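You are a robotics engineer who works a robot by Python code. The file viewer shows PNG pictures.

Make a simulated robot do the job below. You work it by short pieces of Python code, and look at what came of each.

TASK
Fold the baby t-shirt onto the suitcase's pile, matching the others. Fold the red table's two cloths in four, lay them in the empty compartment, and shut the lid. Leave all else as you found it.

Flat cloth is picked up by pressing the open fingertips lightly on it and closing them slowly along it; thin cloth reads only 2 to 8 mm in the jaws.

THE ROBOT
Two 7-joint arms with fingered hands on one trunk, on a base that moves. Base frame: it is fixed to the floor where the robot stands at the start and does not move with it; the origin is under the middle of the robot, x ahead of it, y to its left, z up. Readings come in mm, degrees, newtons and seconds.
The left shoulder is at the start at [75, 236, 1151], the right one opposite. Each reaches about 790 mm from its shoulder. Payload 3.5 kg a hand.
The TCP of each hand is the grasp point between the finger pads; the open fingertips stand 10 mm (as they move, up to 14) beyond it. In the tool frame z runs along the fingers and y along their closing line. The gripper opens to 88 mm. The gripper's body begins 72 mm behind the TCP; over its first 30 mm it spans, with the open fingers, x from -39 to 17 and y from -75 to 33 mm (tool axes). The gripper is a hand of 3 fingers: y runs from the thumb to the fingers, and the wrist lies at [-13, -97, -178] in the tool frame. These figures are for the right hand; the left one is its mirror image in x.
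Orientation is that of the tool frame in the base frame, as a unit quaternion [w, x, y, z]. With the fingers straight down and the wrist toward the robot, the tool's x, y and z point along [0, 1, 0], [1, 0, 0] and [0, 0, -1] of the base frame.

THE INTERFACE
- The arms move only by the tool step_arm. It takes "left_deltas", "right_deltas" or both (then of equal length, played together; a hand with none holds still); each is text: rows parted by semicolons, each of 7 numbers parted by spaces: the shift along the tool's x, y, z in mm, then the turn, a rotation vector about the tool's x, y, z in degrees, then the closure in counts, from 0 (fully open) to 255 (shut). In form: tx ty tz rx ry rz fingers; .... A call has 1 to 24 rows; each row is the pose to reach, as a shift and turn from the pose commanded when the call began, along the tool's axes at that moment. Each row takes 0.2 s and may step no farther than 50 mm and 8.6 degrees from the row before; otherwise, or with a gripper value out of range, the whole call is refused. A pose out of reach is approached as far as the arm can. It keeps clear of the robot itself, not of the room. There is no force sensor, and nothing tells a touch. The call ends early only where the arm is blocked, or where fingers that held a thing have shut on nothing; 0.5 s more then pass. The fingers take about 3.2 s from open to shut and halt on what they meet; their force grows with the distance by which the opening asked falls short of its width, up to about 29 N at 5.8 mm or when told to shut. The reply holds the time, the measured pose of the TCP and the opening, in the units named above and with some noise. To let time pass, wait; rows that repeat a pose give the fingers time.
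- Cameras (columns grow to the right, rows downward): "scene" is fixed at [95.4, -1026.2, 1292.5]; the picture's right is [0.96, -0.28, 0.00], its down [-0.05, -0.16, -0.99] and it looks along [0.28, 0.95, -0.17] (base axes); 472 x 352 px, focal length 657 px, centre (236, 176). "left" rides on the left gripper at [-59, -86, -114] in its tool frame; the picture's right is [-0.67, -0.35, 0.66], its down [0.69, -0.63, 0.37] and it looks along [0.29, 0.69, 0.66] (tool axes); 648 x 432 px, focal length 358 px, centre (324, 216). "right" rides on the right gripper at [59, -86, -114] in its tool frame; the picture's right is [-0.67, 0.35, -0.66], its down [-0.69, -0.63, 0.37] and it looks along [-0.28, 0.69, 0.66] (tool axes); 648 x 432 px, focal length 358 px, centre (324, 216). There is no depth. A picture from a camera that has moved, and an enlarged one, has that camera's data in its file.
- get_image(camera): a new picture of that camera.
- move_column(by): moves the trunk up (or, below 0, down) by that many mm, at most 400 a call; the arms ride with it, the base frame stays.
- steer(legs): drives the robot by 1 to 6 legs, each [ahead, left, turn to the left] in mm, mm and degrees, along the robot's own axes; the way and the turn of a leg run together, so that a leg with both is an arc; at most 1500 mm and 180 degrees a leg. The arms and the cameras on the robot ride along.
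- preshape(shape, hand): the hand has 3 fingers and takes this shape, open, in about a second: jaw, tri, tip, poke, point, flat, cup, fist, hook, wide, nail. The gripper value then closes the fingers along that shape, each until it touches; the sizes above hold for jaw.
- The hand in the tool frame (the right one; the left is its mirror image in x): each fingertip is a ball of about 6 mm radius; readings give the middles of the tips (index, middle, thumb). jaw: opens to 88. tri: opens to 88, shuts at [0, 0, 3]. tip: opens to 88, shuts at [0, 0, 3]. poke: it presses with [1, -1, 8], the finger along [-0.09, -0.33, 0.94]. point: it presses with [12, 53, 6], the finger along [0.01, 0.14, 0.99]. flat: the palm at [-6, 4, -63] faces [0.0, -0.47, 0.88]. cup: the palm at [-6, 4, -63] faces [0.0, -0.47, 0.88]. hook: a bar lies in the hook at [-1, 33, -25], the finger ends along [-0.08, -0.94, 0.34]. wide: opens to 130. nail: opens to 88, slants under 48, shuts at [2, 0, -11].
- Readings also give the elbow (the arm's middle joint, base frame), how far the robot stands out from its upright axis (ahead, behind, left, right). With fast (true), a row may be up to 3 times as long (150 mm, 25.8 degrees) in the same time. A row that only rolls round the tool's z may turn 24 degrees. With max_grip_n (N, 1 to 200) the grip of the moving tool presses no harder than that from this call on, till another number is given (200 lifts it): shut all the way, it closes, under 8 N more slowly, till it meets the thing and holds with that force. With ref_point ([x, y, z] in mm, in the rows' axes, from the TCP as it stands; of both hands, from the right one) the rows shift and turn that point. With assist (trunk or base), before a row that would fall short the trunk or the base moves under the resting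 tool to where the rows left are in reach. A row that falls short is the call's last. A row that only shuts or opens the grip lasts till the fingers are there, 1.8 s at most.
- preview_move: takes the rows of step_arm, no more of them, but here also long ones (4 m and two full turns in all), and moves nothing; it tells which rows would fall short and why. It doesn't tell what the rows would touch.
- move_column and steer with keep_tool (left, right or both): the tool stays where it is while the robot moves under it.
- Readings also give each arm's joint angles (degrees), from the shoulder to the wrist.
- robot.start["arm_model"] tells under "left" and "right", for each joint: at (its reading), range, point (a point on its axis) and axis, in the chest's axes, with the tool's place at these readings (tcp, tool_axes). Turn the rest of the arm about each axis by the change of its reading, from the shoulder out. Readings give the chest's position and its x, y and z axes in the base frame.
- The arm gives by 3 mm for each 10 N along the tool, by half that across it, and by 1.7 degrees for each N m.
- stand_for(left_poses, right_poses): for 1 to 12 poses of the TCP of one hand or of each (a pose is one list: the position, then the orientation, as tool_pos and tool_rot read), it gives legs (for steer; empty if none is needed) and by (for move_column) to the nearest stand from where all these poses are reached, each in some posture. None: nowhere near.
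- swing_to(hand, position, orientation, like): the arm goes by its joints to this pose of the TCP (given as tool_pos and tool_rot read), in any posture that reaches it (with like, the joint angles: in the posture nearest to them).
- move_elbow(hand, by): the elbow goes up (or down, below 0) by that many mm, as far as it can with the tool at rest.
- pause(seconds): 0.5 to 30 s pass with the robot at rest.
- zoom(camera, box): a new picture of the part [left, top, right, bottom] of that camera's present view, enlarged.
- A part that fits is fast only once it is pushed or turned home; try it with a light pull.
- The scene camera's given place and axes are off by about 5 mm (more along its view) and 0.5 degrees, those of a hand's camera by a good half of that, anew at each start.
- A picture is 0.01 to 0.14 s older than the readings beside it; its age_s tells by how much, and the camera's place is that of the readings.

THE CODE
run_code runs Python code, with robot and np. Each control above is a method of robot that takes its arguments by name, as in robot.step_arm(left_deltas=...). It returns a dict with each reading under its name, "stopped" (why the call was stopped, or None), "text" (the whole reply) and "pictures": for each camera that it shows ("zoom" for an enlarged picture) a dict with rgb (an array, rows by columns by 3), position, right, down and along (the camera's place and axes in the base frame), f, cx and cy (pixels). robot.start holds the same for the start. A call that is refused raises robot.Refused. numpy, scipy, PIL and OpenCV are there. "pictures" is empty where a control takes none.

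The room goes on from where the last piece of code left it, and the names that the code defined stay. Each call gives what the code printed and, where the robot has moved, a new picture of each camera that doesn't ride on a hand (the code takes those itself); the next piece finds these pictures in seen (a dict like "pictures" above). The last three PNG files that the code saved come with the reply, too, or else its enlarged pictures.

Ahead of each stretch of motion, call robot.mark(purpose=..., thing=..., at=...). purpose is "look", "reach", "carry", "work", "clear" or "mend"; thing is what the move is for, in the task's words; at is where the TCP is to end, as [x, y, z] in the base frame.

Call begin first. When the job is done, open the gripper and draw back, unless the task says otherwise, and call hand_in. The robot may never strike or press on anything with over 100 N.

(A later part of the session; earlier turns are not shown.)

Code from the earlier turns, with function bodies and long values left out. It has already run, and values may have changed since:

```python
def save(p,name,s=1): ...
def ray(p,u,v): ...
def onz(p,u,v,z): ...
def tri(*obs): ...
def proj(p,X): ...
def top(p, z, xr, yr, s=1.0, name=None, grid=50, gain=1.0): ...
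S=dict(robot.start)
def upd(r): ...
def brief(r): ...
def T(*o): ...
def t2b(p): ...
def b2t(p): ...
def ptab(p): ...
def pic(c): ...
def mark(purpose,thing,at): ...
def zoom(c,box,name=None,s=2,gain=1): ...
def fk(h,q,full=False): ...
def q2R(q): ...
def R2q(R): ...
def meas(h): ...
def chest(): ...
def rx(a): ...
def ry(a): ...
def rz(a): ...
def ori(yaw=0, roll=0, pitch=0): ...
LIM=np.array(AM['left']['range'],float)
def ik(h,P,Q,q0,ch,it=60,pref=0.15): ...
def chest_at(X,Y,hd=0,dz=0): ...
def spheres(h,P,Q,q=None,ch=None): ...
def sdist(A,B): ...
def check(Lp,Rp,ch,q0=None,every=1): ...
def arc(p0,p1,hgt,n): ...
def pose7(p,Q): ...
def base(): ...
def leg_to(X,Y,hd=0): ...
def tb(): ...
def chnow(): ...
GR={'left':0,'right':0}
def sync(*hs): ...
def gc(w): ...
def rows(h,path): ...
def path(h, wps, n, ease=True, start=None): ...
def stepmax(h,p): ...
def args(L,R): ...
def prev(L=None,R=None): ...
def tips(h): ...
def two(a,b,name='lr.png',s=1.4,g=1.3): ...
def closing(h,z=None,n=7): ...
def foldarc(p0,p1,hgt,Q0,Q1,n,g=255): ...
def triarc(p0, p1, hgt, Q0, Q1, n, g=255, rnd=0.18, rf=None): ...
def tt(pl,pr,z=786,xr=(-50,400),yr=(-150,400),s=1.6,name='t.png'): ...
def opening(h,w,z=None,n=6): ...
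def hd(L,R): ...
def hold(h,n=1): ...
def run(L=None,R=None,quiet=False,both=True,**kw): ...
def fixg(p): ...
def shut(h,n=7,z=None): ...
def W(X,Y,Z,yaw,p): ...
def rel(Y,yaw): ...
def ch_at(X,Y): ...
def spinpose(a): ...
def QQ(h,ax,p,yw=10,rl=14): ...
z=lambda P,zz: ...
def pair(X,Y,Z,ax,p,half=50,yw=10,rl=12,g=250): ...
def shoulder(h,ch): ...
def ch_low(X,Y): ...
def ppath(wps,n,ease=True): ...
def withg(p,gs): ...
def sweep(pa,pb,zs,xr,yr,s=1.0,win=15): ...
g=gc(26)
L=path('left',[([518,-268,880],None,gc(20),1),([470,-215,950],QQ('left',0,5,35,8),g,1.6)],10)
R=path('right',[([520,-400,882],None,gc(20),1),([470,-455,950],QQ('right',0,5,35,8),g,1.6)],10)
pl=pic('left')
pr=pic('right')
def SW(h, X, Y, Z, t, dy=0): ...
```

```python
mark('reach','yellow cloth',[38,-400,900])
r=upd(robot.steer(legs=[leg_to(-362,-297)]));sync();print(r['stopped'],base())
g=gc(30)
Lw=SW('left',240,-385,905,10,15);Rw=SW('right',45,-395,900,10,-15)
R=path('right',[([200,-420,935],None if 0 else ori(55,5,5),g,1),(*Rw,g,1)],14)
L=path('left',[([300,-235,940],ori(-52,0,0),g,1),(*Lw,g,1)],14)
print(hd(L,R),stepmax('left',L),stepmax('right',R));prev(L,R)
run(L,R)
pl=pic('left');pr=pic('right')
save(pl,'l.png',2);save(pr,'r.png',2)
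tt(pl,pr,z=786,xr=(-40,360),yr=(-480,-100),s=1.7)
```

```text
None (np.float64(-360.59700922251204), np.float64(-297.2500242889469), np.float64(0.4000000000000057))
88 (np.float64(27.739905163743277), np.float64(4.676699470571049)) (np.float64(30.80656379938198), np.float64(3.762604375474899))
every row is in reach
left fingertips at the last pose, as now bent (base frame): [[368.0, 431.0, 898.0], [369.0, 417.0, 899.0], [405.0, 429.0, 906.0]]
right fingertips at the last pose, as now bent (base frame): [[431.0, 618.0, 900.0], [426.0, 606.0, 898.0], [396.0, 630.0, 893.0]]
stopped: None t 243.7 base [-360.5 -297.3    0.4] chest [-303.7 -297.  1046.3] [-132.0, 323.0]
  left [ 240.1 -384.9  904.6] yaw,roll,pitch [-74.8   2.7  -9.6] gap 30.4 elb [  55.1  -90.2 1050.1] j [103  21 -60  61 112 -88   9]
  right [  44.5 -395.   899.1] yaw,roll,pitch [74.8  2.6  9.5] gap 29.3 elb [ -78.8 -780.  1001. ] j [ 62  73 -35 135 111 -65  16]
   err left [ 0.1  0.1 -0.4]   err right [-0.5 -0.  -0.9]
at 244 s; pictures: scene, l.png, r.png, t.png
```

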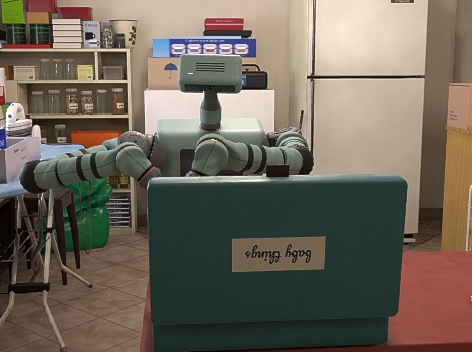

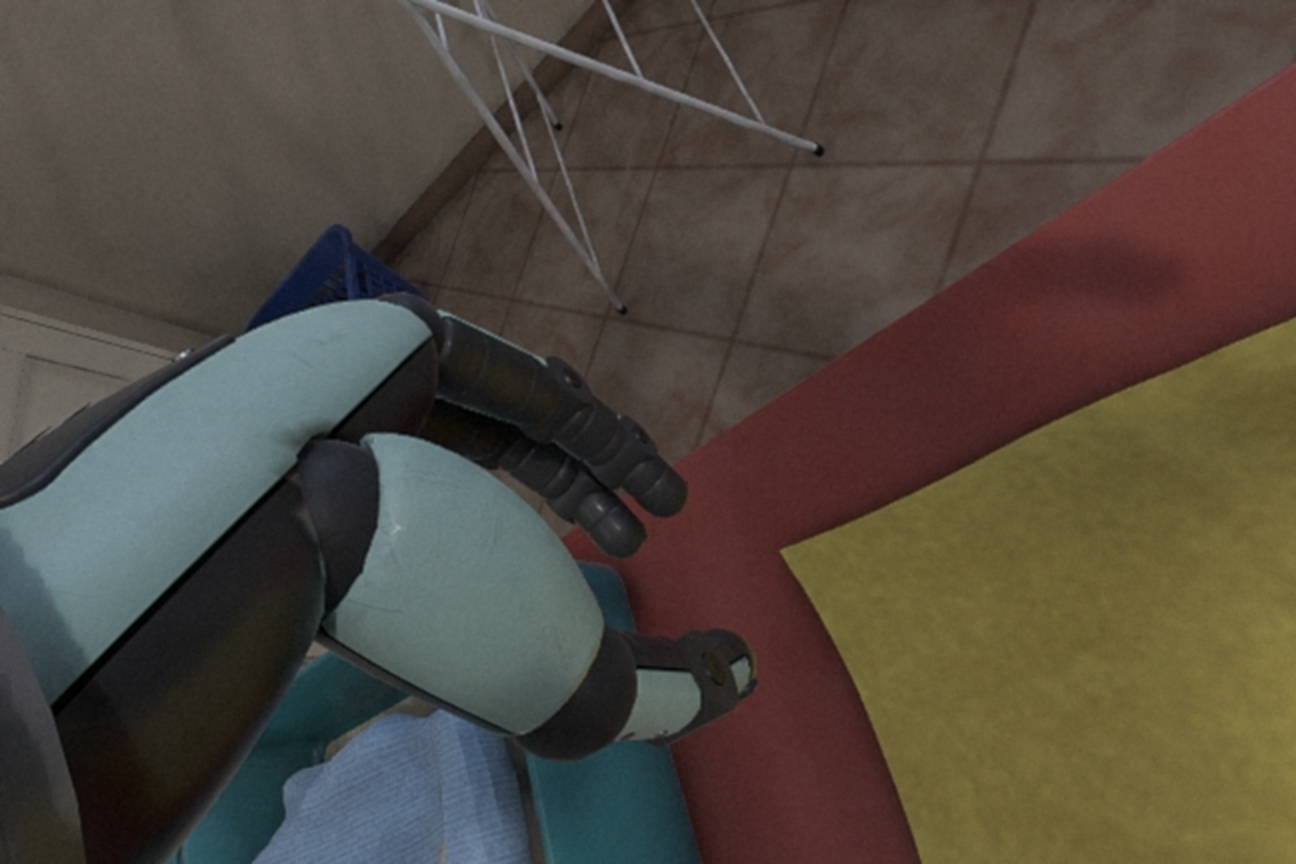

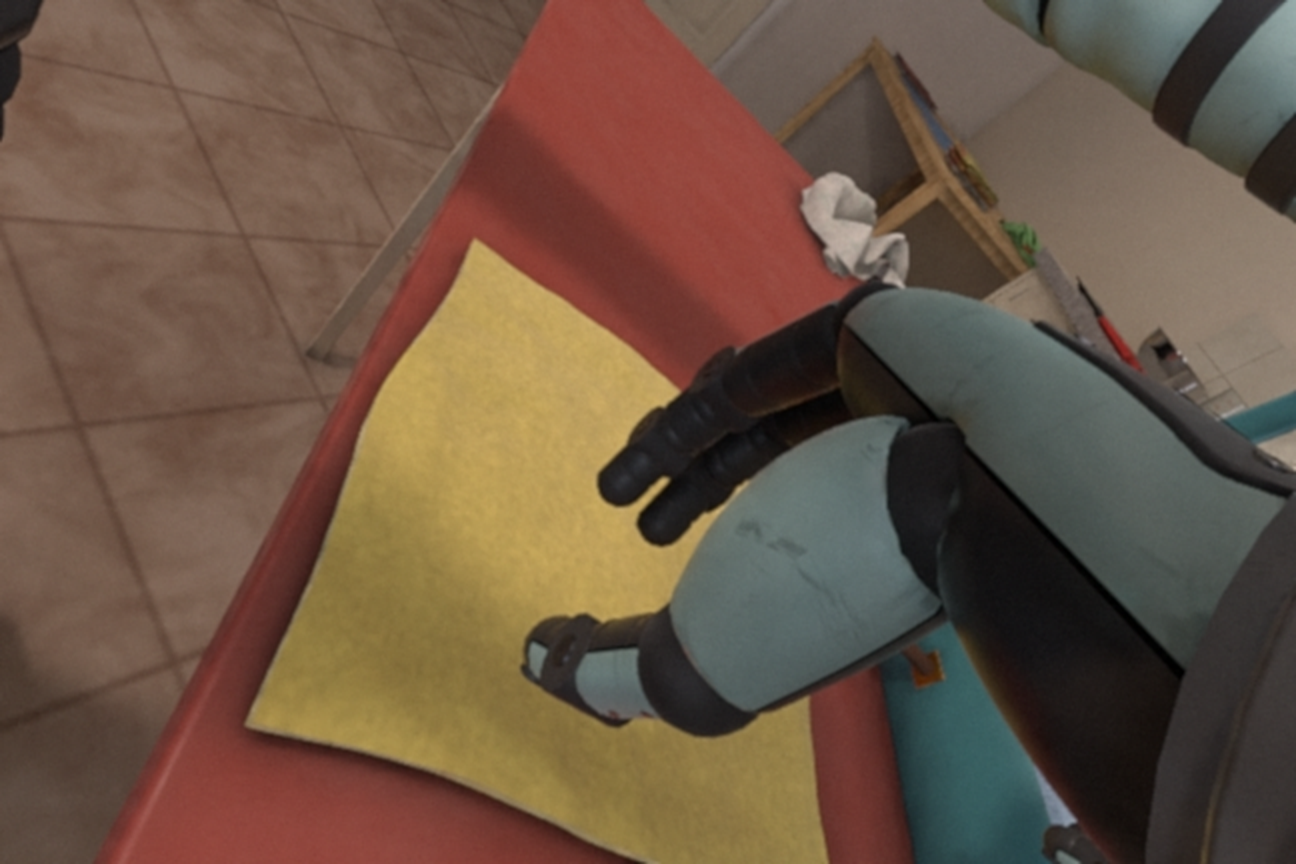

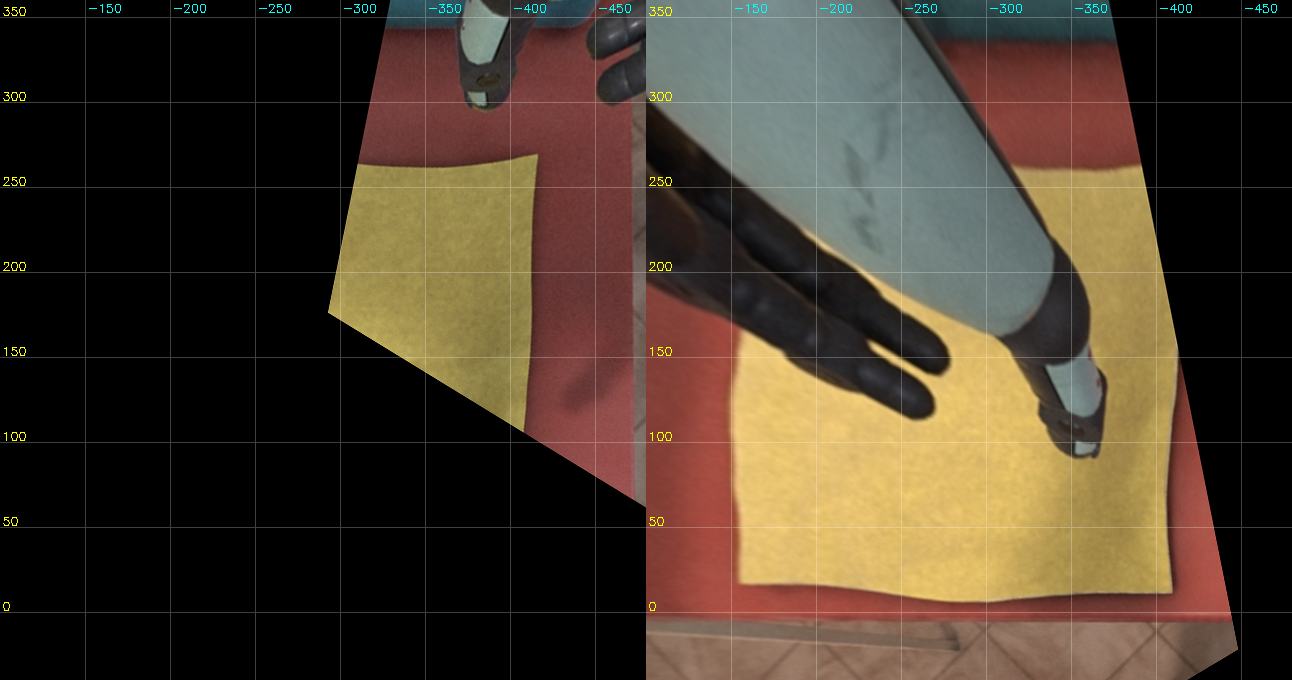

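```python
print('rack feet',onz(pl,410,75,0),onz(pl,311,155,0),onz(pl,279,63,0))
zr=zoom('right',[100,300,298,432],'zr.png',2,1.2)
zl=zoom('left',[360,220,558,352],'zl.png',2,1.6)
for zz in(783,788):
    print(zz,[np.round(onz(pr,u/2,v/2,zz)[:2]) for u,v in[(247,725),(400,762),(475,239),(660,375)]],[np.round(onz(pl,u/2,v/2,zz)[:2]) for u,v in[(780,549),(850,522),(1100,402)]])
```

```text
rack feet [  266.3 -1274.3     0. ] [  754.3 -1273.4     0. ] [  758.3 -1882.6     0. ]
783 [array([  12., -408.]), array([  57., -405.]), array([  18., -151.]), array([ 151., -151.])] [array([ 270., -417.]), array([ 241., -414.]), array([ 155., -412.])]
788 [array([  11., -410.]), array([  55., -407.]), array([  17., -158.]), array([ 147., -158.])] [array([ 268., -416.]), array([ 239., -413.]), array([ 155., -411.])]
at 244 s; pictures: zr.png, zl.png
```

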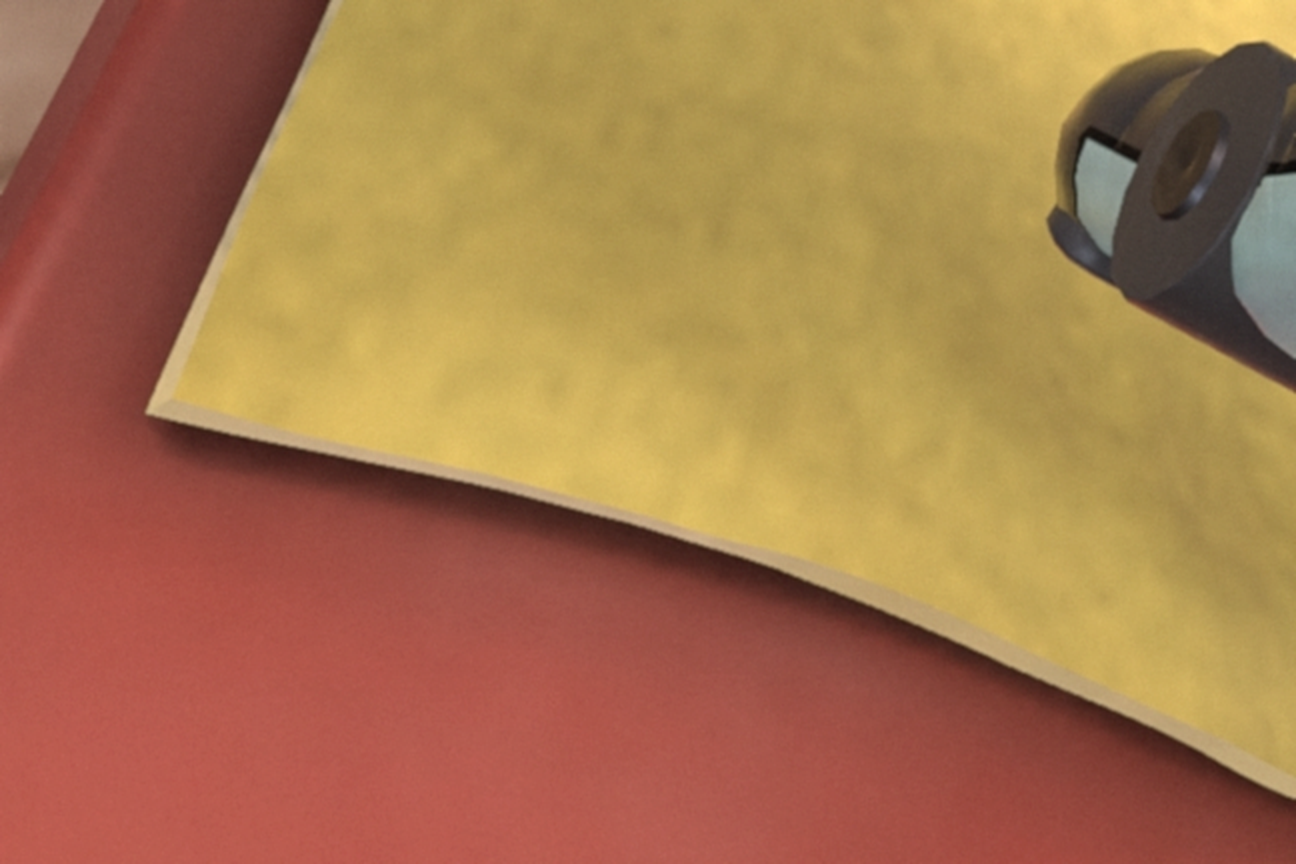

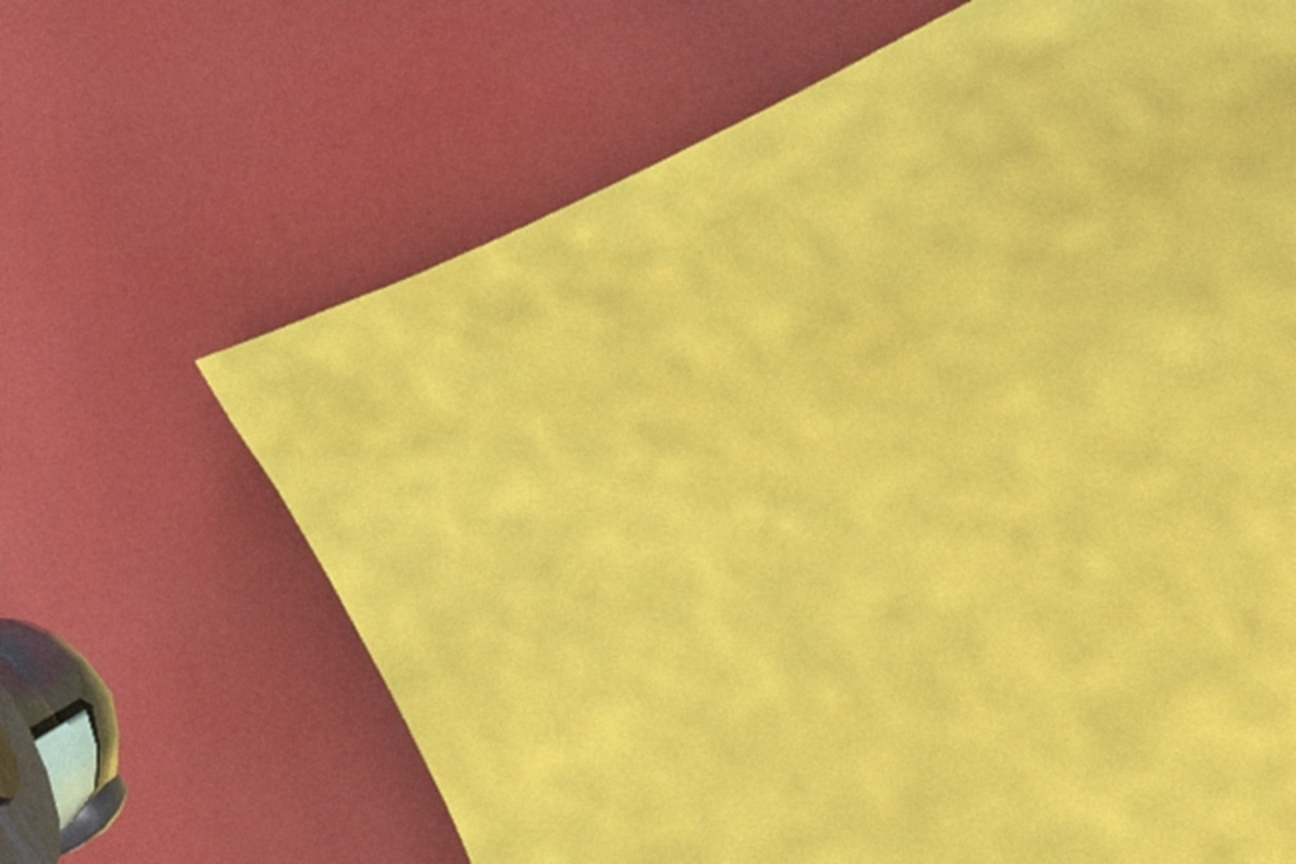

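```python
g=gc(26)
Lw=SW('left',246,-402,790,4,10);Rw=SW('right',34,-396,790,4,-10)
up=np.array([0,0,35.])
R=path('right',[(Rw[0]+up,Rw[1],g,1.3),(*Rw,g,1)],8);L=path('left',[(Lw[0]+up,Lw[1],g,1.3),(*Lw,g,1)],8)
mark('reach','yellow cloth',Rw[0])
run(L,R)
print(tips('left'),tips('right'))
pl=pic('left');pr=pic('right')
zl=zoom('left',[240,190,480,350],'zl.png',1,1.6);zr=zoom('right',[180,200,420,360],'zr.png',1,1.3)
```

```text
stopped: None t 245.8 base [-360.4 -297.3    0.4] chest [-305.2 -296.9 1046.7] [-132.0, 323.0]
  left [ 246.3 -402.   791.8] yaw,roll,pitch [-80.    0.7  -3.7] gap 25.5 elb [  44.4 -103.5  980. ] j [ 92  14 -59  52 106 -73 -11]
  right [  33.3 -395.3  791.5] yaw,roll,pitch [80.   0.7  4.1] gap 25.8 elb [ -87.3 -768.4  943. ] j [ 52  65 -44 133  96 -65   8]
   err left [0.3 0.  1.8]   err right [-0.7  0.7  1.5]
[[ 244.4 -420.5  787.6]
 [ 258.2 -418.6  788.2]
 [ 243.2 -382.3  790.9]] [[  31.6 -376.   789.6]
 [  44.8 -379.2  789.6]
 [  29.8 -413.8  788.2]]
at 246 s; pictures: scene, zl.png, zr.png
```

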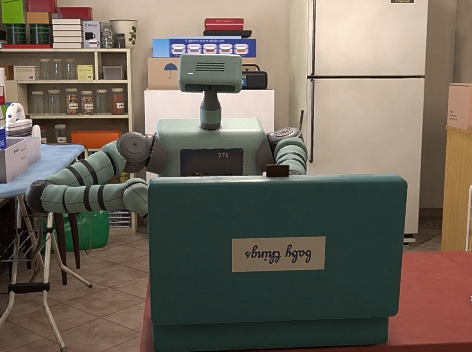

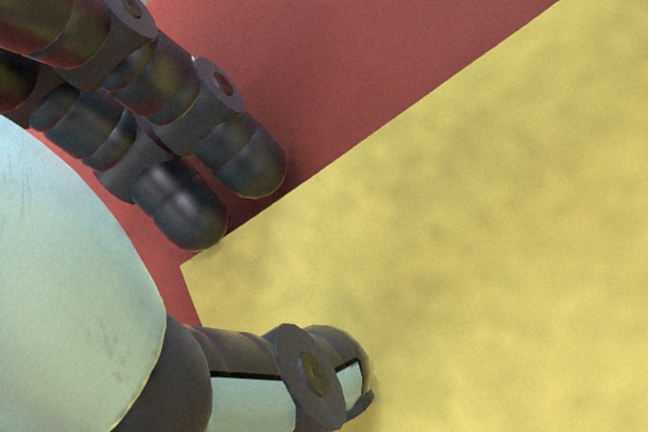

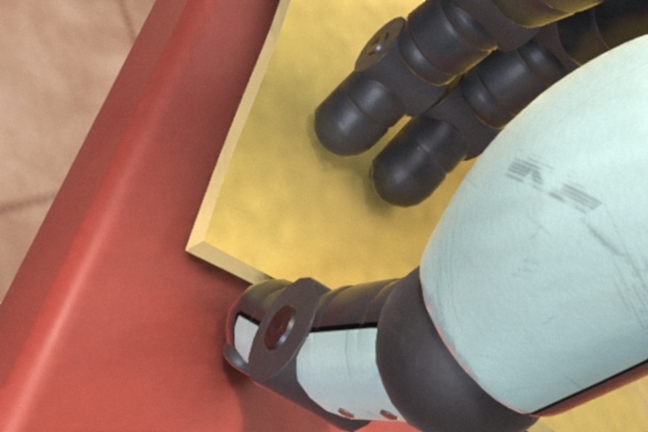

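```python
mark('work','yellow cloth',[34,-396,790.5])
run(shut('left',8,z=790.5),shut('right',8,z=790.5),max_grip_n=7)
print(tips('left'),tips('right'))
zl=zoom('left',[240,190,480,350],'zl.png',1,1.6);zr=zoom('right',[180,200,420,360],'zr.png',1,1.3)
```

```text
stopped: None t 248.1 base [-360.5 -297.3    0.4] chest [-304.9 -296.9 1046.4] [-132.0, 323.0]
  left [ 246.3 -402.1  791.7] yaw,roll,pitch [-80.1   0.6  -3.7] gap 11.4 elb [  44.5 -104.5  980. ] j [ 92  14 -59  52 106 -73 -11]
  right [  34.2 -395.8  791.3] yaw,roll,pitch [80.   0.7  4.1] gap 13.7 elb [ -87.3 -768.4  943. ] j [ 52  65 -44 132  96 -65   8]
   err left [ 0.3 -0.1  1.2]   err right [0.2 0.2 0.8]
[[ 243.5 -412.5  788.3]
 [ 257.4 -409.1  787.6]
 [ 244.3 -396.2  791.2]] [[  30.8 -387.4  790. ]
 [  45.4 -385.1  789.3]
 [  32.4 -403.7  789.5]]
at 248 s; pictures: scene, zl.png, zr.png
```

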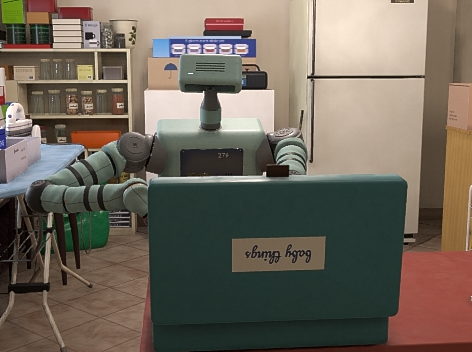

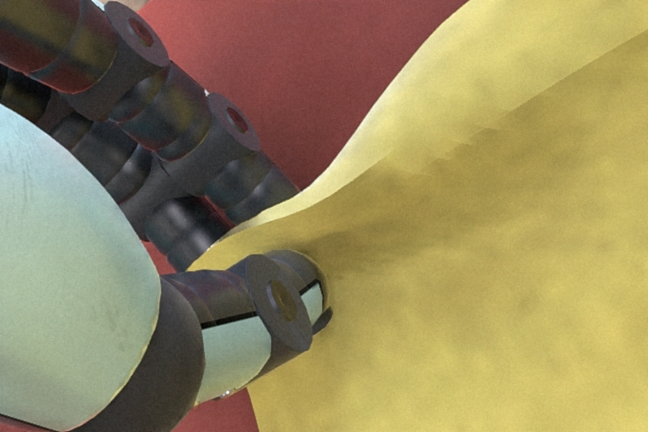

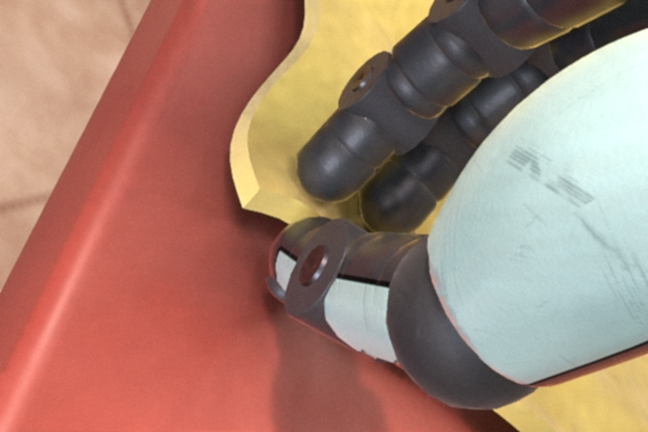

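```python
pl=pic('left');pr=pic('right')
save(pl,'l.png',2);save(pr,'r.png',2)
zr=zoom('right',[250,240,370,320],'zr.png',2,1.5)
```

```text
at 248 s; pictures: l.png, r.png, zr.png
```

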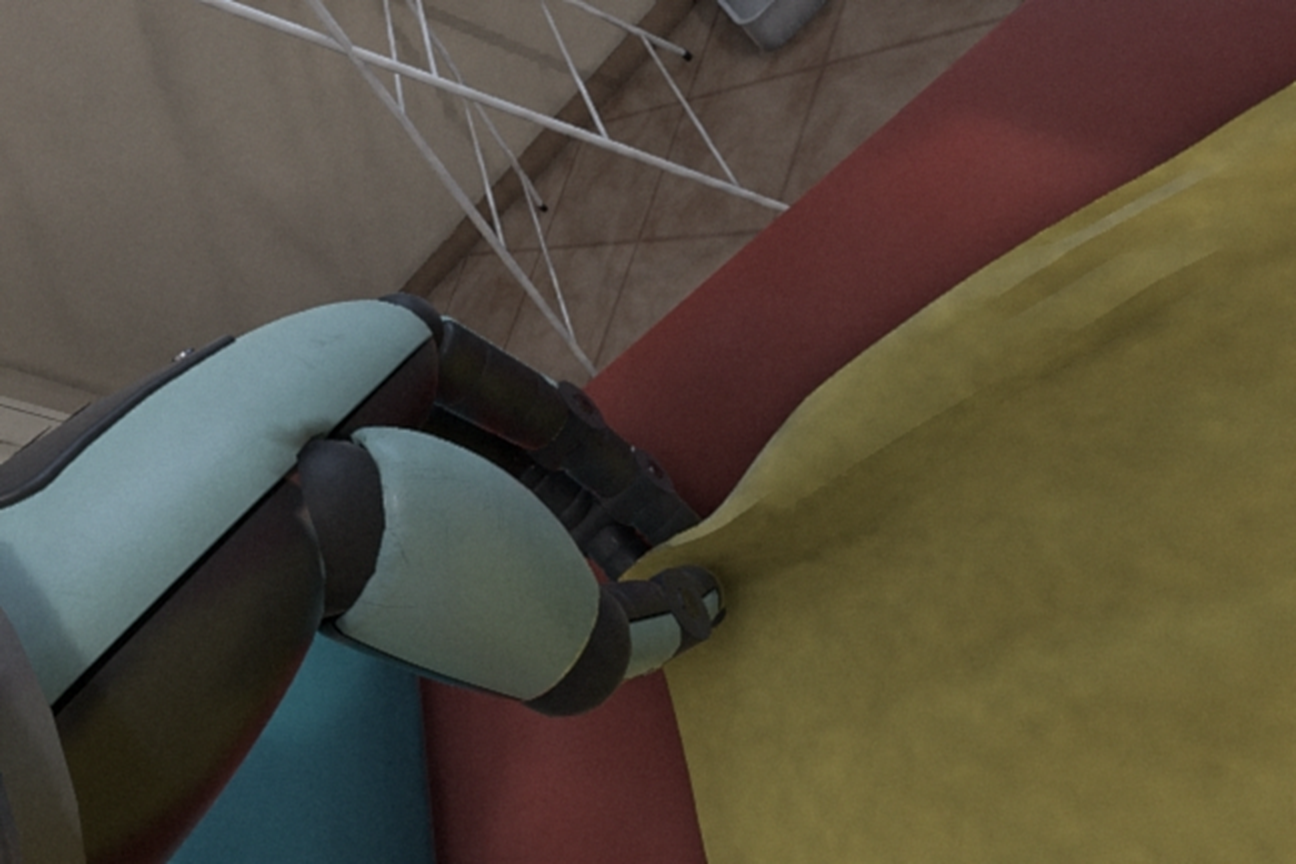

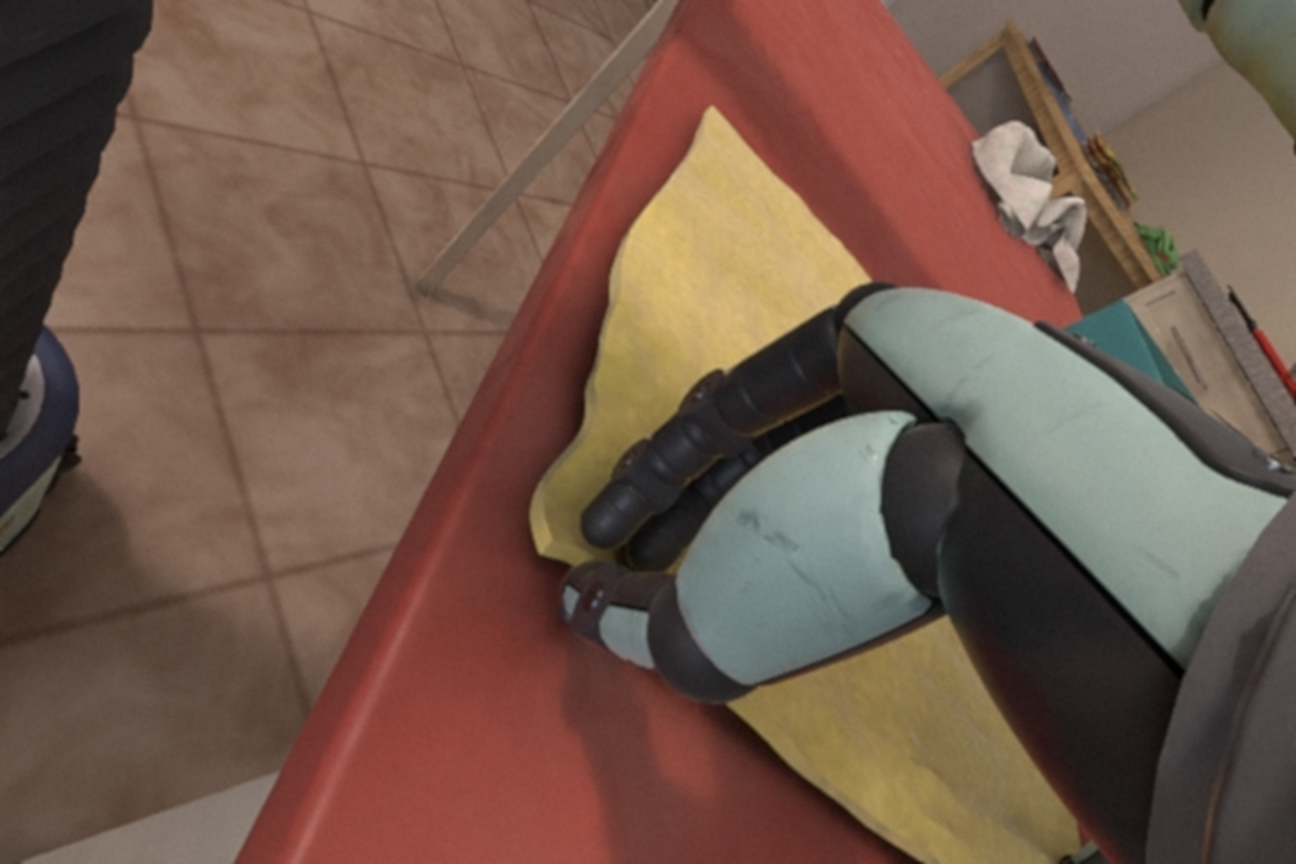

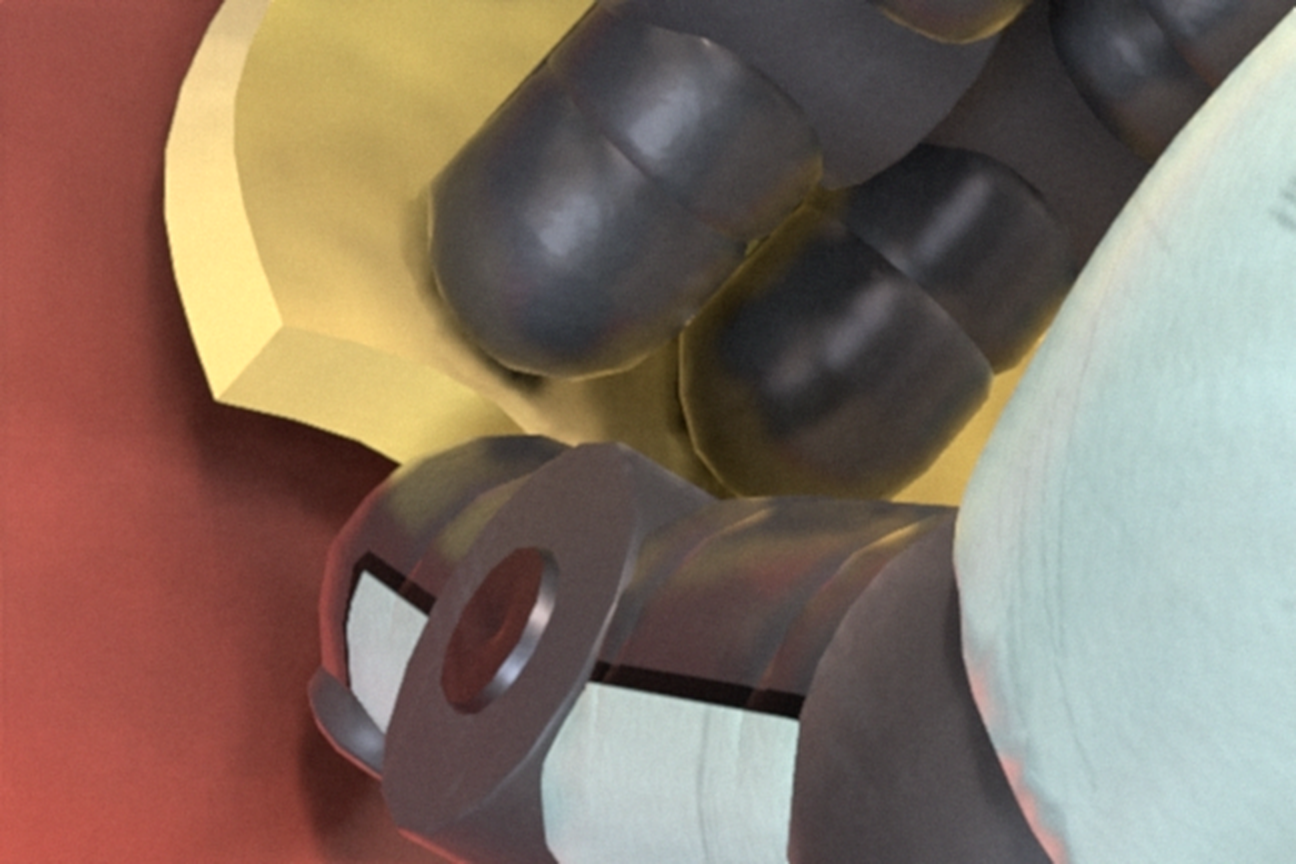

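```python
Lw=SW('left',246,-385,820,3,10);Rw=SW('right',34,-380,820,3,-10)
R=path('right',[(*Rw,250)],5);L=path('left',[(*Lw,250)],5)
run(L,R)
pl=pic('left');pr=pic('right')
save(pl,'l.png',2);save(pr,'r.png',2)
zr=zoom('right',[230,230,380,330],'zr.png',1,1.5)
```

```text
stopped: None t 249.5 base [-360.5 -297.3    0.4] chest [-303.8 -296.7 1046.3] [-132.0, 323.0]
  left [ 246.7 -384.5  819.7] yaw,roll,pitch [-80.1   0.8  -2.9] gap 8.4 elb [ 48.9 -79.2 990. ] j [ 92  20 -58  59 107 -76  -7]
  right [  34.  -379.5  819.7] yaw,roll,pitch [79.9  0.4  3.1] gap 9.9 elb [ -64.1 -756.8  957. ] j [ 59  64 -46 134  98 -69  16]
   err left [ 0.7  0.5 -0.3]   err right [-0.   0.5 -0.3]
at 250 s; pictures: scene, l.png, r.png, zr.png
```

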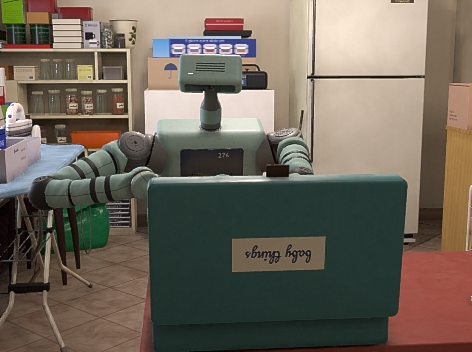

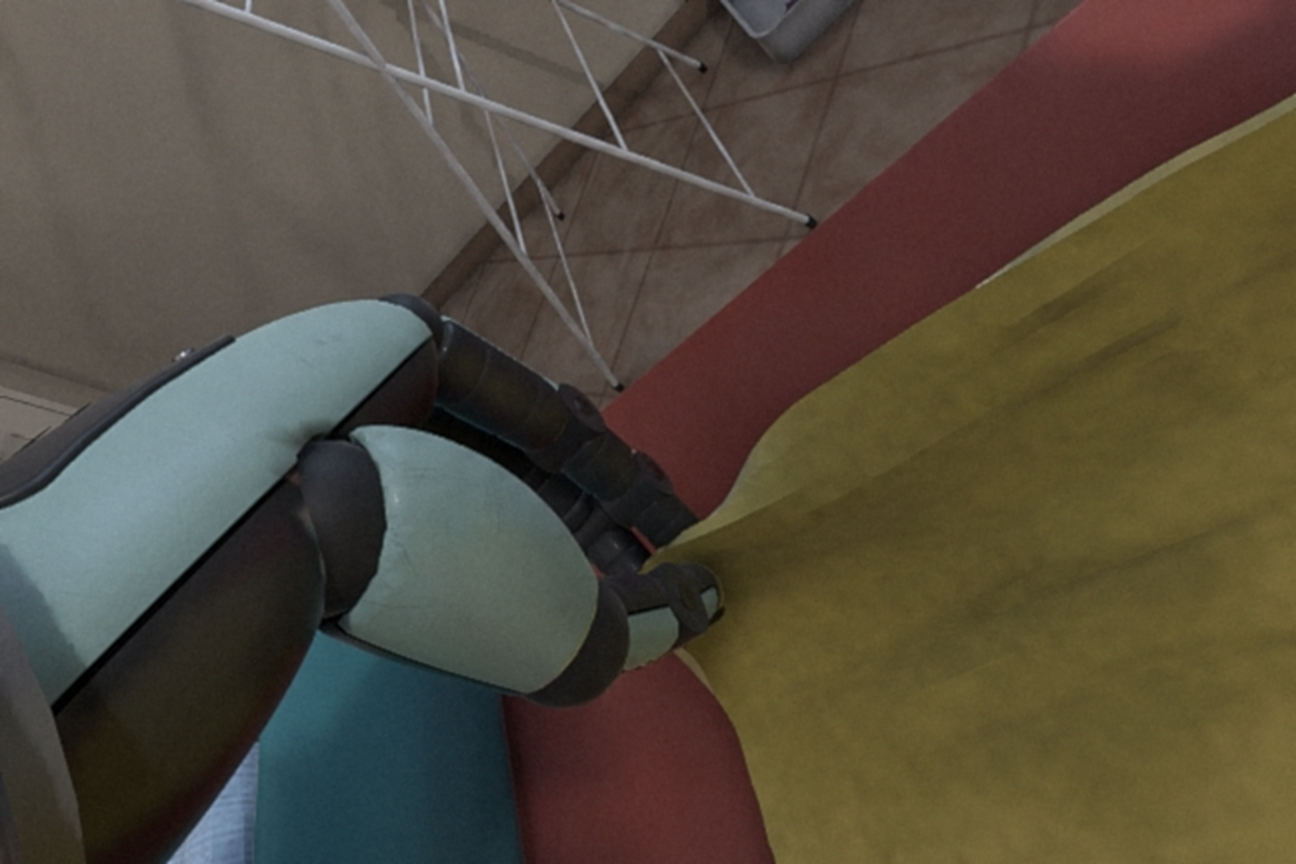

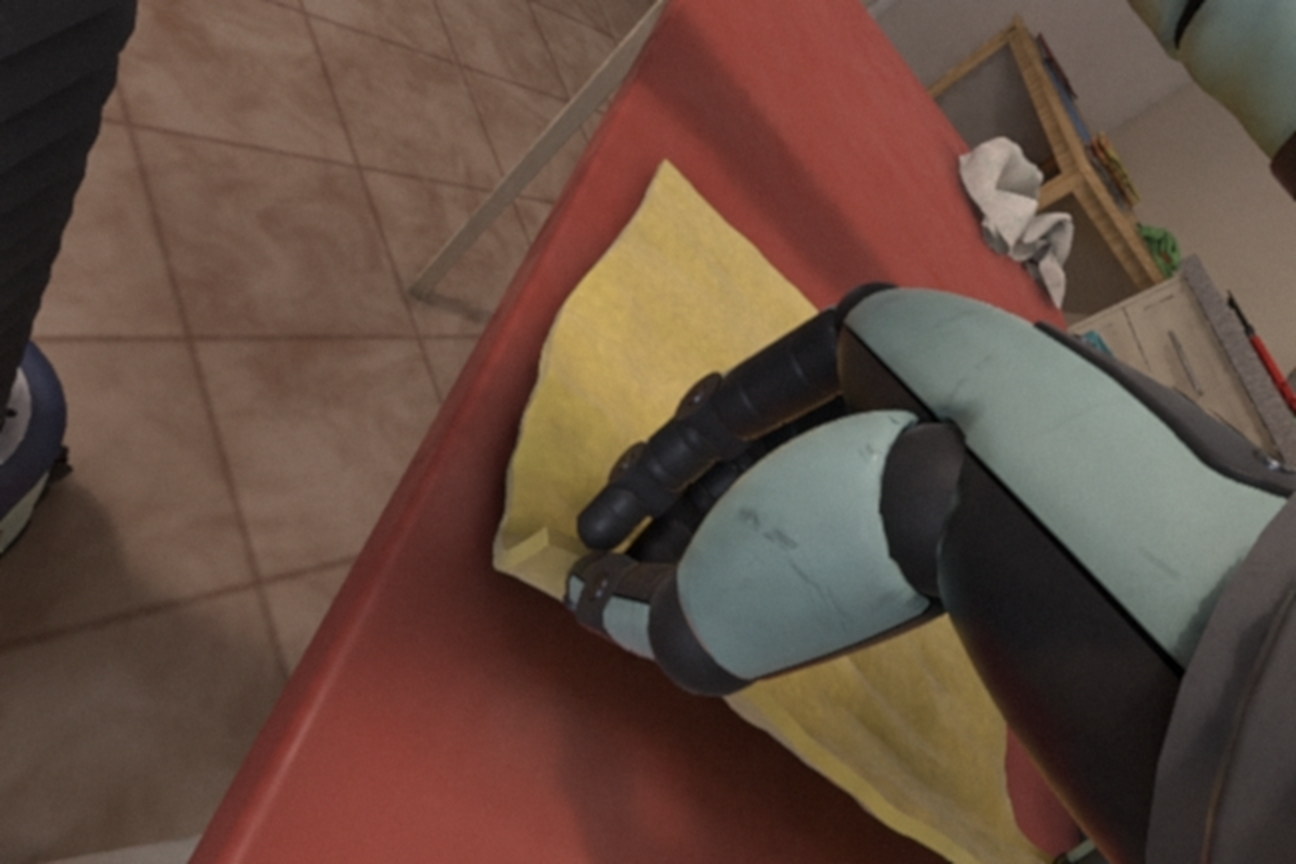

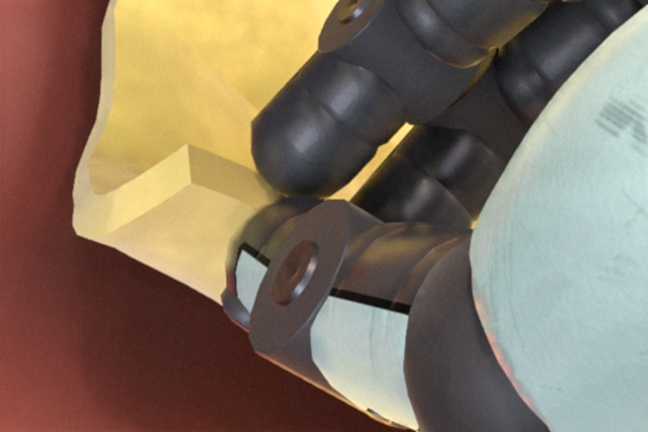

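```python
print([np.round(onz(pr,u/2,v/2,786)[:2]) for u,v in[(666,160),(812,305),(565,305)]])
ps=[(-335,865,-3,1.2),(-283,893,-12,1.2),(-228,880,-22,1.2),(-192,845,-30,1)]
L=path('left',[(*SW('left',246,y,zz,t,10),250,w) for y,zz,t,w in ps],15);R=path('right',[(*SW('right',35,y,zz,t,-10),250,w) for y,zz,t,w in ps],15)
print(hd(L,R),stepmax('left',L));prev(L,R)
mark('work','yellow cloth',[35,-192,845])
run(L,R)
pl=pic('left');pr=pic('right')
save(pl,'l.png',2);save(pr,'r.png',2)
tt(pl,pr,z=786,xr=(-40,360),yr=(-400,-40),s=1.7)
```

```text
[array([  26., -161.]), array([ 129., -158.]), array([  11., -284.])]
104 (np.float64(20.104470079545514), np.float64(3.3056499320893993))
every row is in reach
left fingertips at the last pose, as now bent (base frame): [[565.0, 389.0, 847.0], [566.0, 376.0, 846.0], [579.0, 386.0, 841.0]]
right fingertips at the last pose, as now bent (base frame): [[620.0, 596.0, 839.0], [616.0, 582.0, 840.0], [609.0, 595.0, 848.0]]
STOPPED stopped in row 15 (right hand): the held thing left the tool; the commanded pose is now the measured one
stopped: stopped in row 15 (right hand): the held thing left the tool; the commanded pose is now the measured one t 253.2 base [-360.5 -297.3    0.4] chest [-303.7 -294.8 1046.5] [-132.0, 322.0]
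  left [ 246.5 -189.8  844.8] yaw,roll,pitch [-78.3  -5.8  29.5] gap 8.7 elb [-24.8  92.  911. ] j [ 62  44 -29  76 135 -76 -37]
  right [  34.6 -190.6  844.6] yaw,roll,pitch [ 78.4  -5.7 -29.5] gap 5.7 elb [  53.5 -473.4 1060. ] j [ 107   18  -75   96  114 -100   51]
   err left [0. 0. 0.]   err right [0. 0. 0.]
at 253 s; pictures: scene, l.png, r.png, t.png
```

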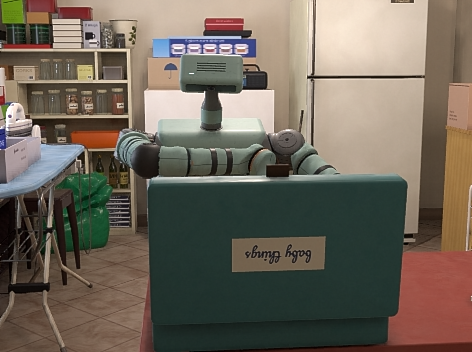

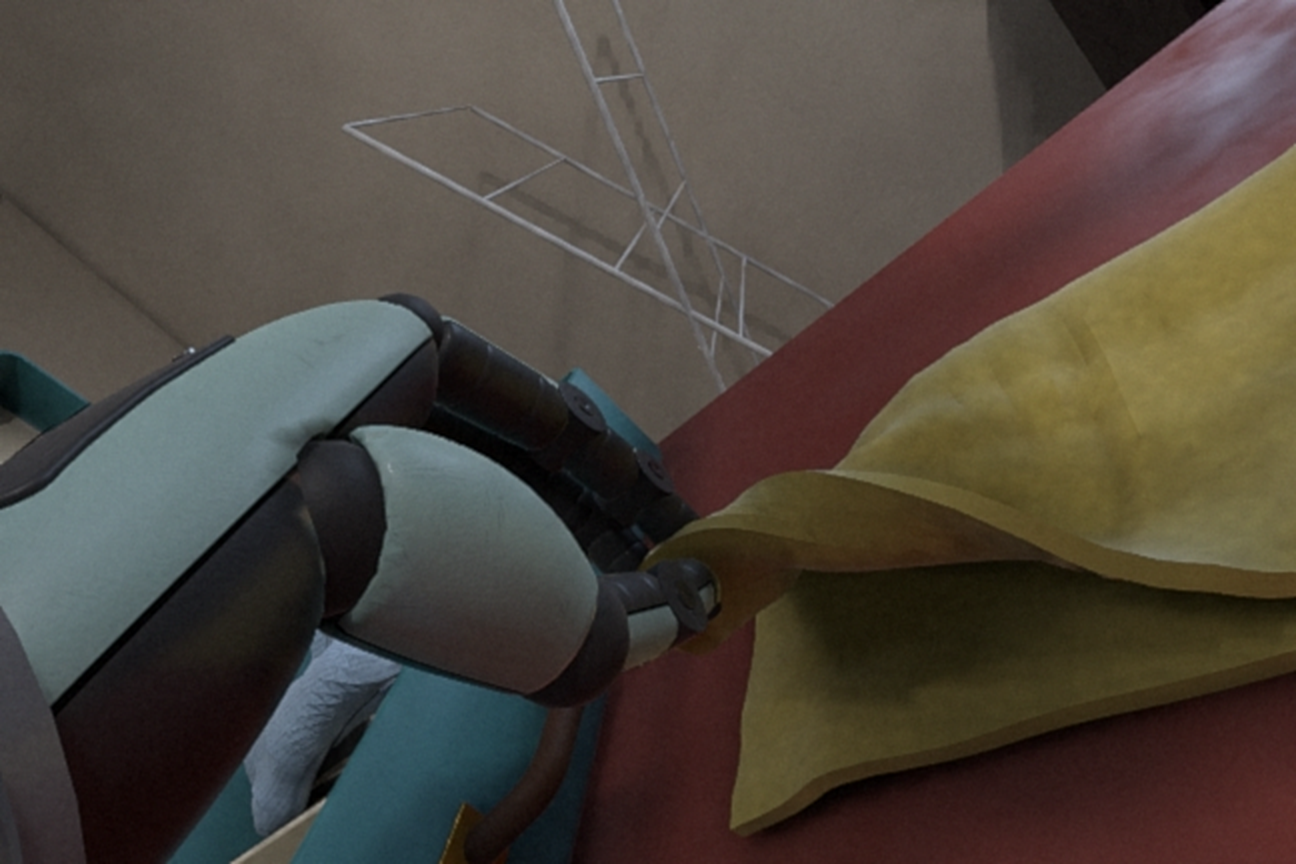

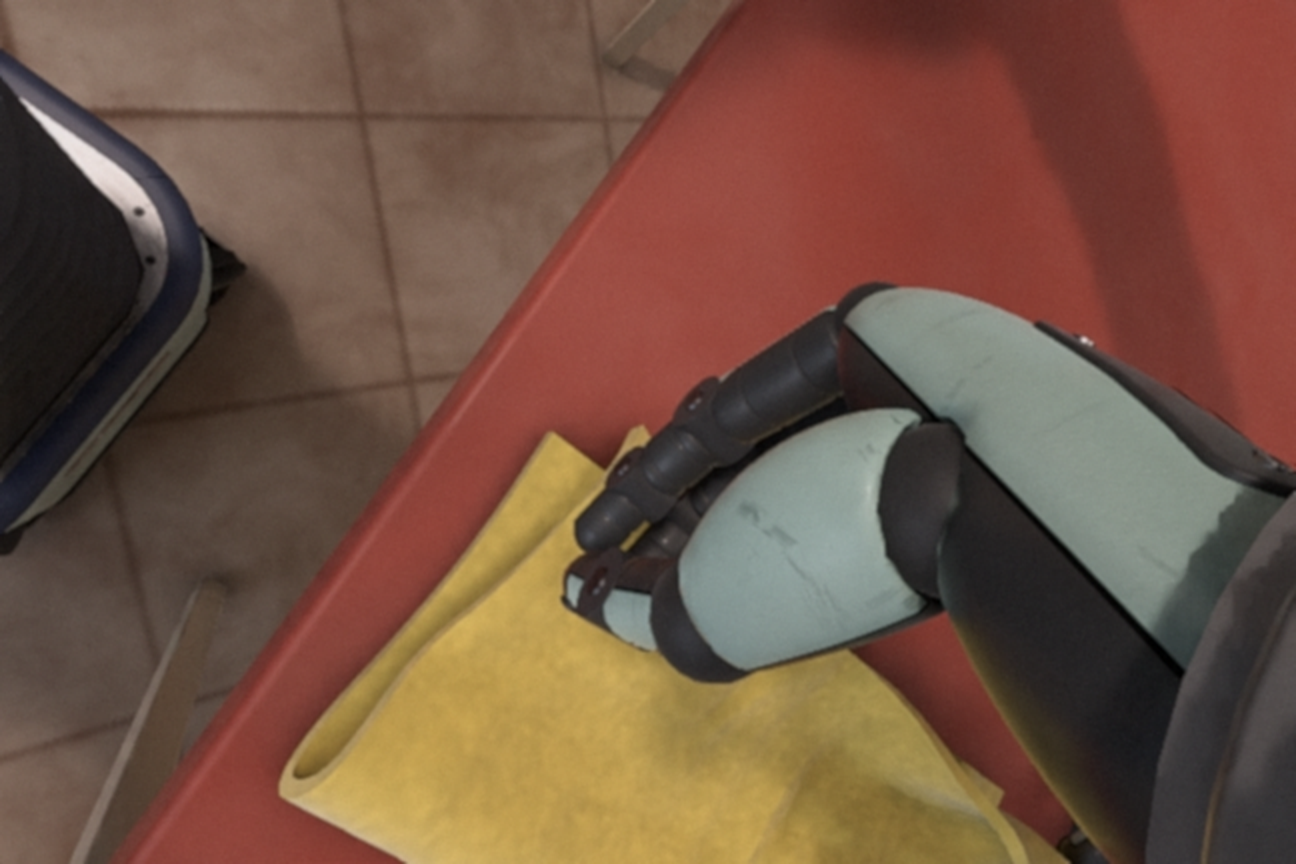

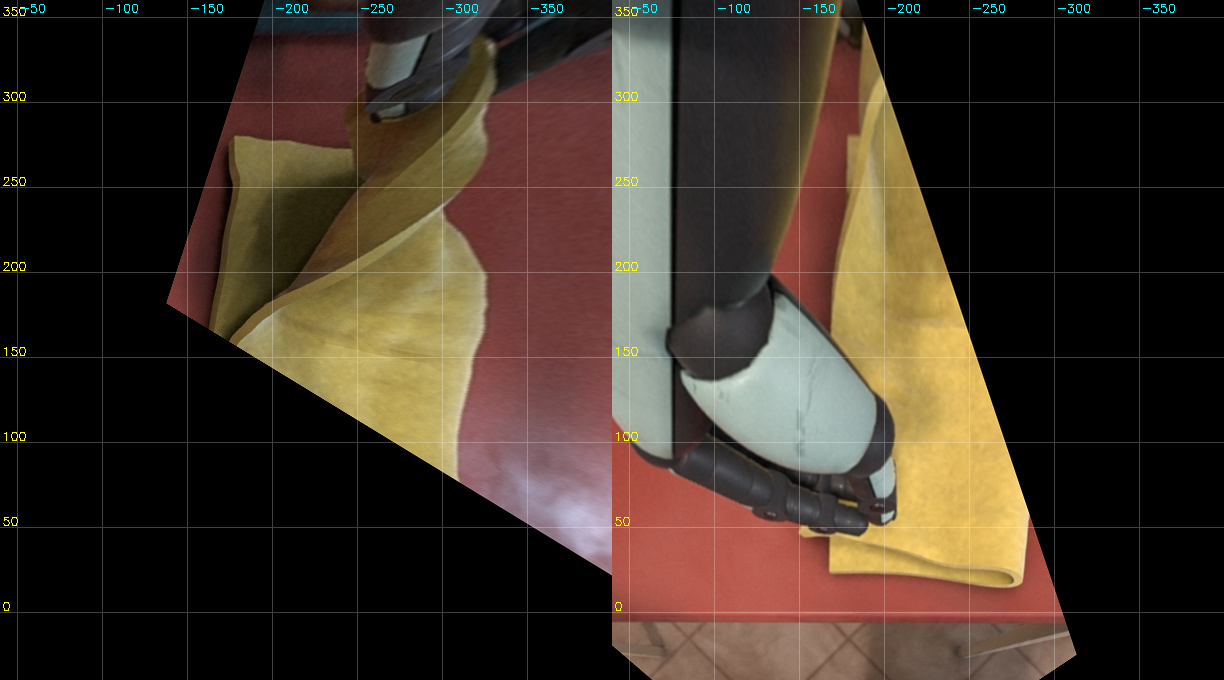

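```python
sync()
print(GR,[np.round(onz(pr,u/2,v/2,zz)[:2]) for u,v,zz in[(552,432,785),(640,425,790),(1003,793,786),(283,795,790)]],[np.round(onz(pl,u/2,v/2,zz)[:2]) for u,v,zz in[(732,828,785),(820,778,785),(1296,660,784)]])
T((pl,732,826),(pr,1003,793))
Lw=SW('left',255,-188,795.5,-20,10)
Rw=SW('right',56,-163,825,-25,-5)
L=path('left',[(Lw[0]+[-3,2,22],SW('left',0,0,0,-26,10)[1],250,1),(*Lw,250,1)],8);R=path('right',[(*Rw,gc(12))],8)
print(hd(L,R));mark('work','yellow cloth',Lw[0])
run(L,R)
pl=pic('left');pr=pic('right')
save(pl,'l.png',2);save(pr,'r.png',2)
tt(pl,pr,z=788,xr=(-40,360),yr=(-400,-40),s=1.7)
```

```text
{'left': np.float64(250.0), 'right': np.float64(250.0)} [array([  24., -168.]), array([  44., -151.]), array([ 280., -179.]), array([  17., -279.])] [array([ 281., -179.]), array([ 255., -181.]), array([ 166., -166.])]
[ 280.6 -179.   785.4] [0.2, 0.2]
78
stopped: None t 255.9 base [-360.5 -297.3    0.4] chest [-304.2 -294.6 1046.5] [-132.0, 322.0]
  left [ 255.  -187.4  796.9] yaw,roll,pitch [-79.5  -3.6  19.6] gap 8.4 elb [-15.3  79.5 913. ] j [ 64  42 -34  72 128 -78 -36]
  right [  56.4 -164.7  825.5] yaw,roll,pitch [ 84.3  -2.5 -24.9] gap 13.7 elb [  51.2 -466.7 1027. ] j [102  14 -72  88 109 -96  38]
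   err left [0.  0.6 1.4]   err right [ 0.4 -1.7  0.5]
at 256 s; pictures: scene, l.png, r.png, t.png
```

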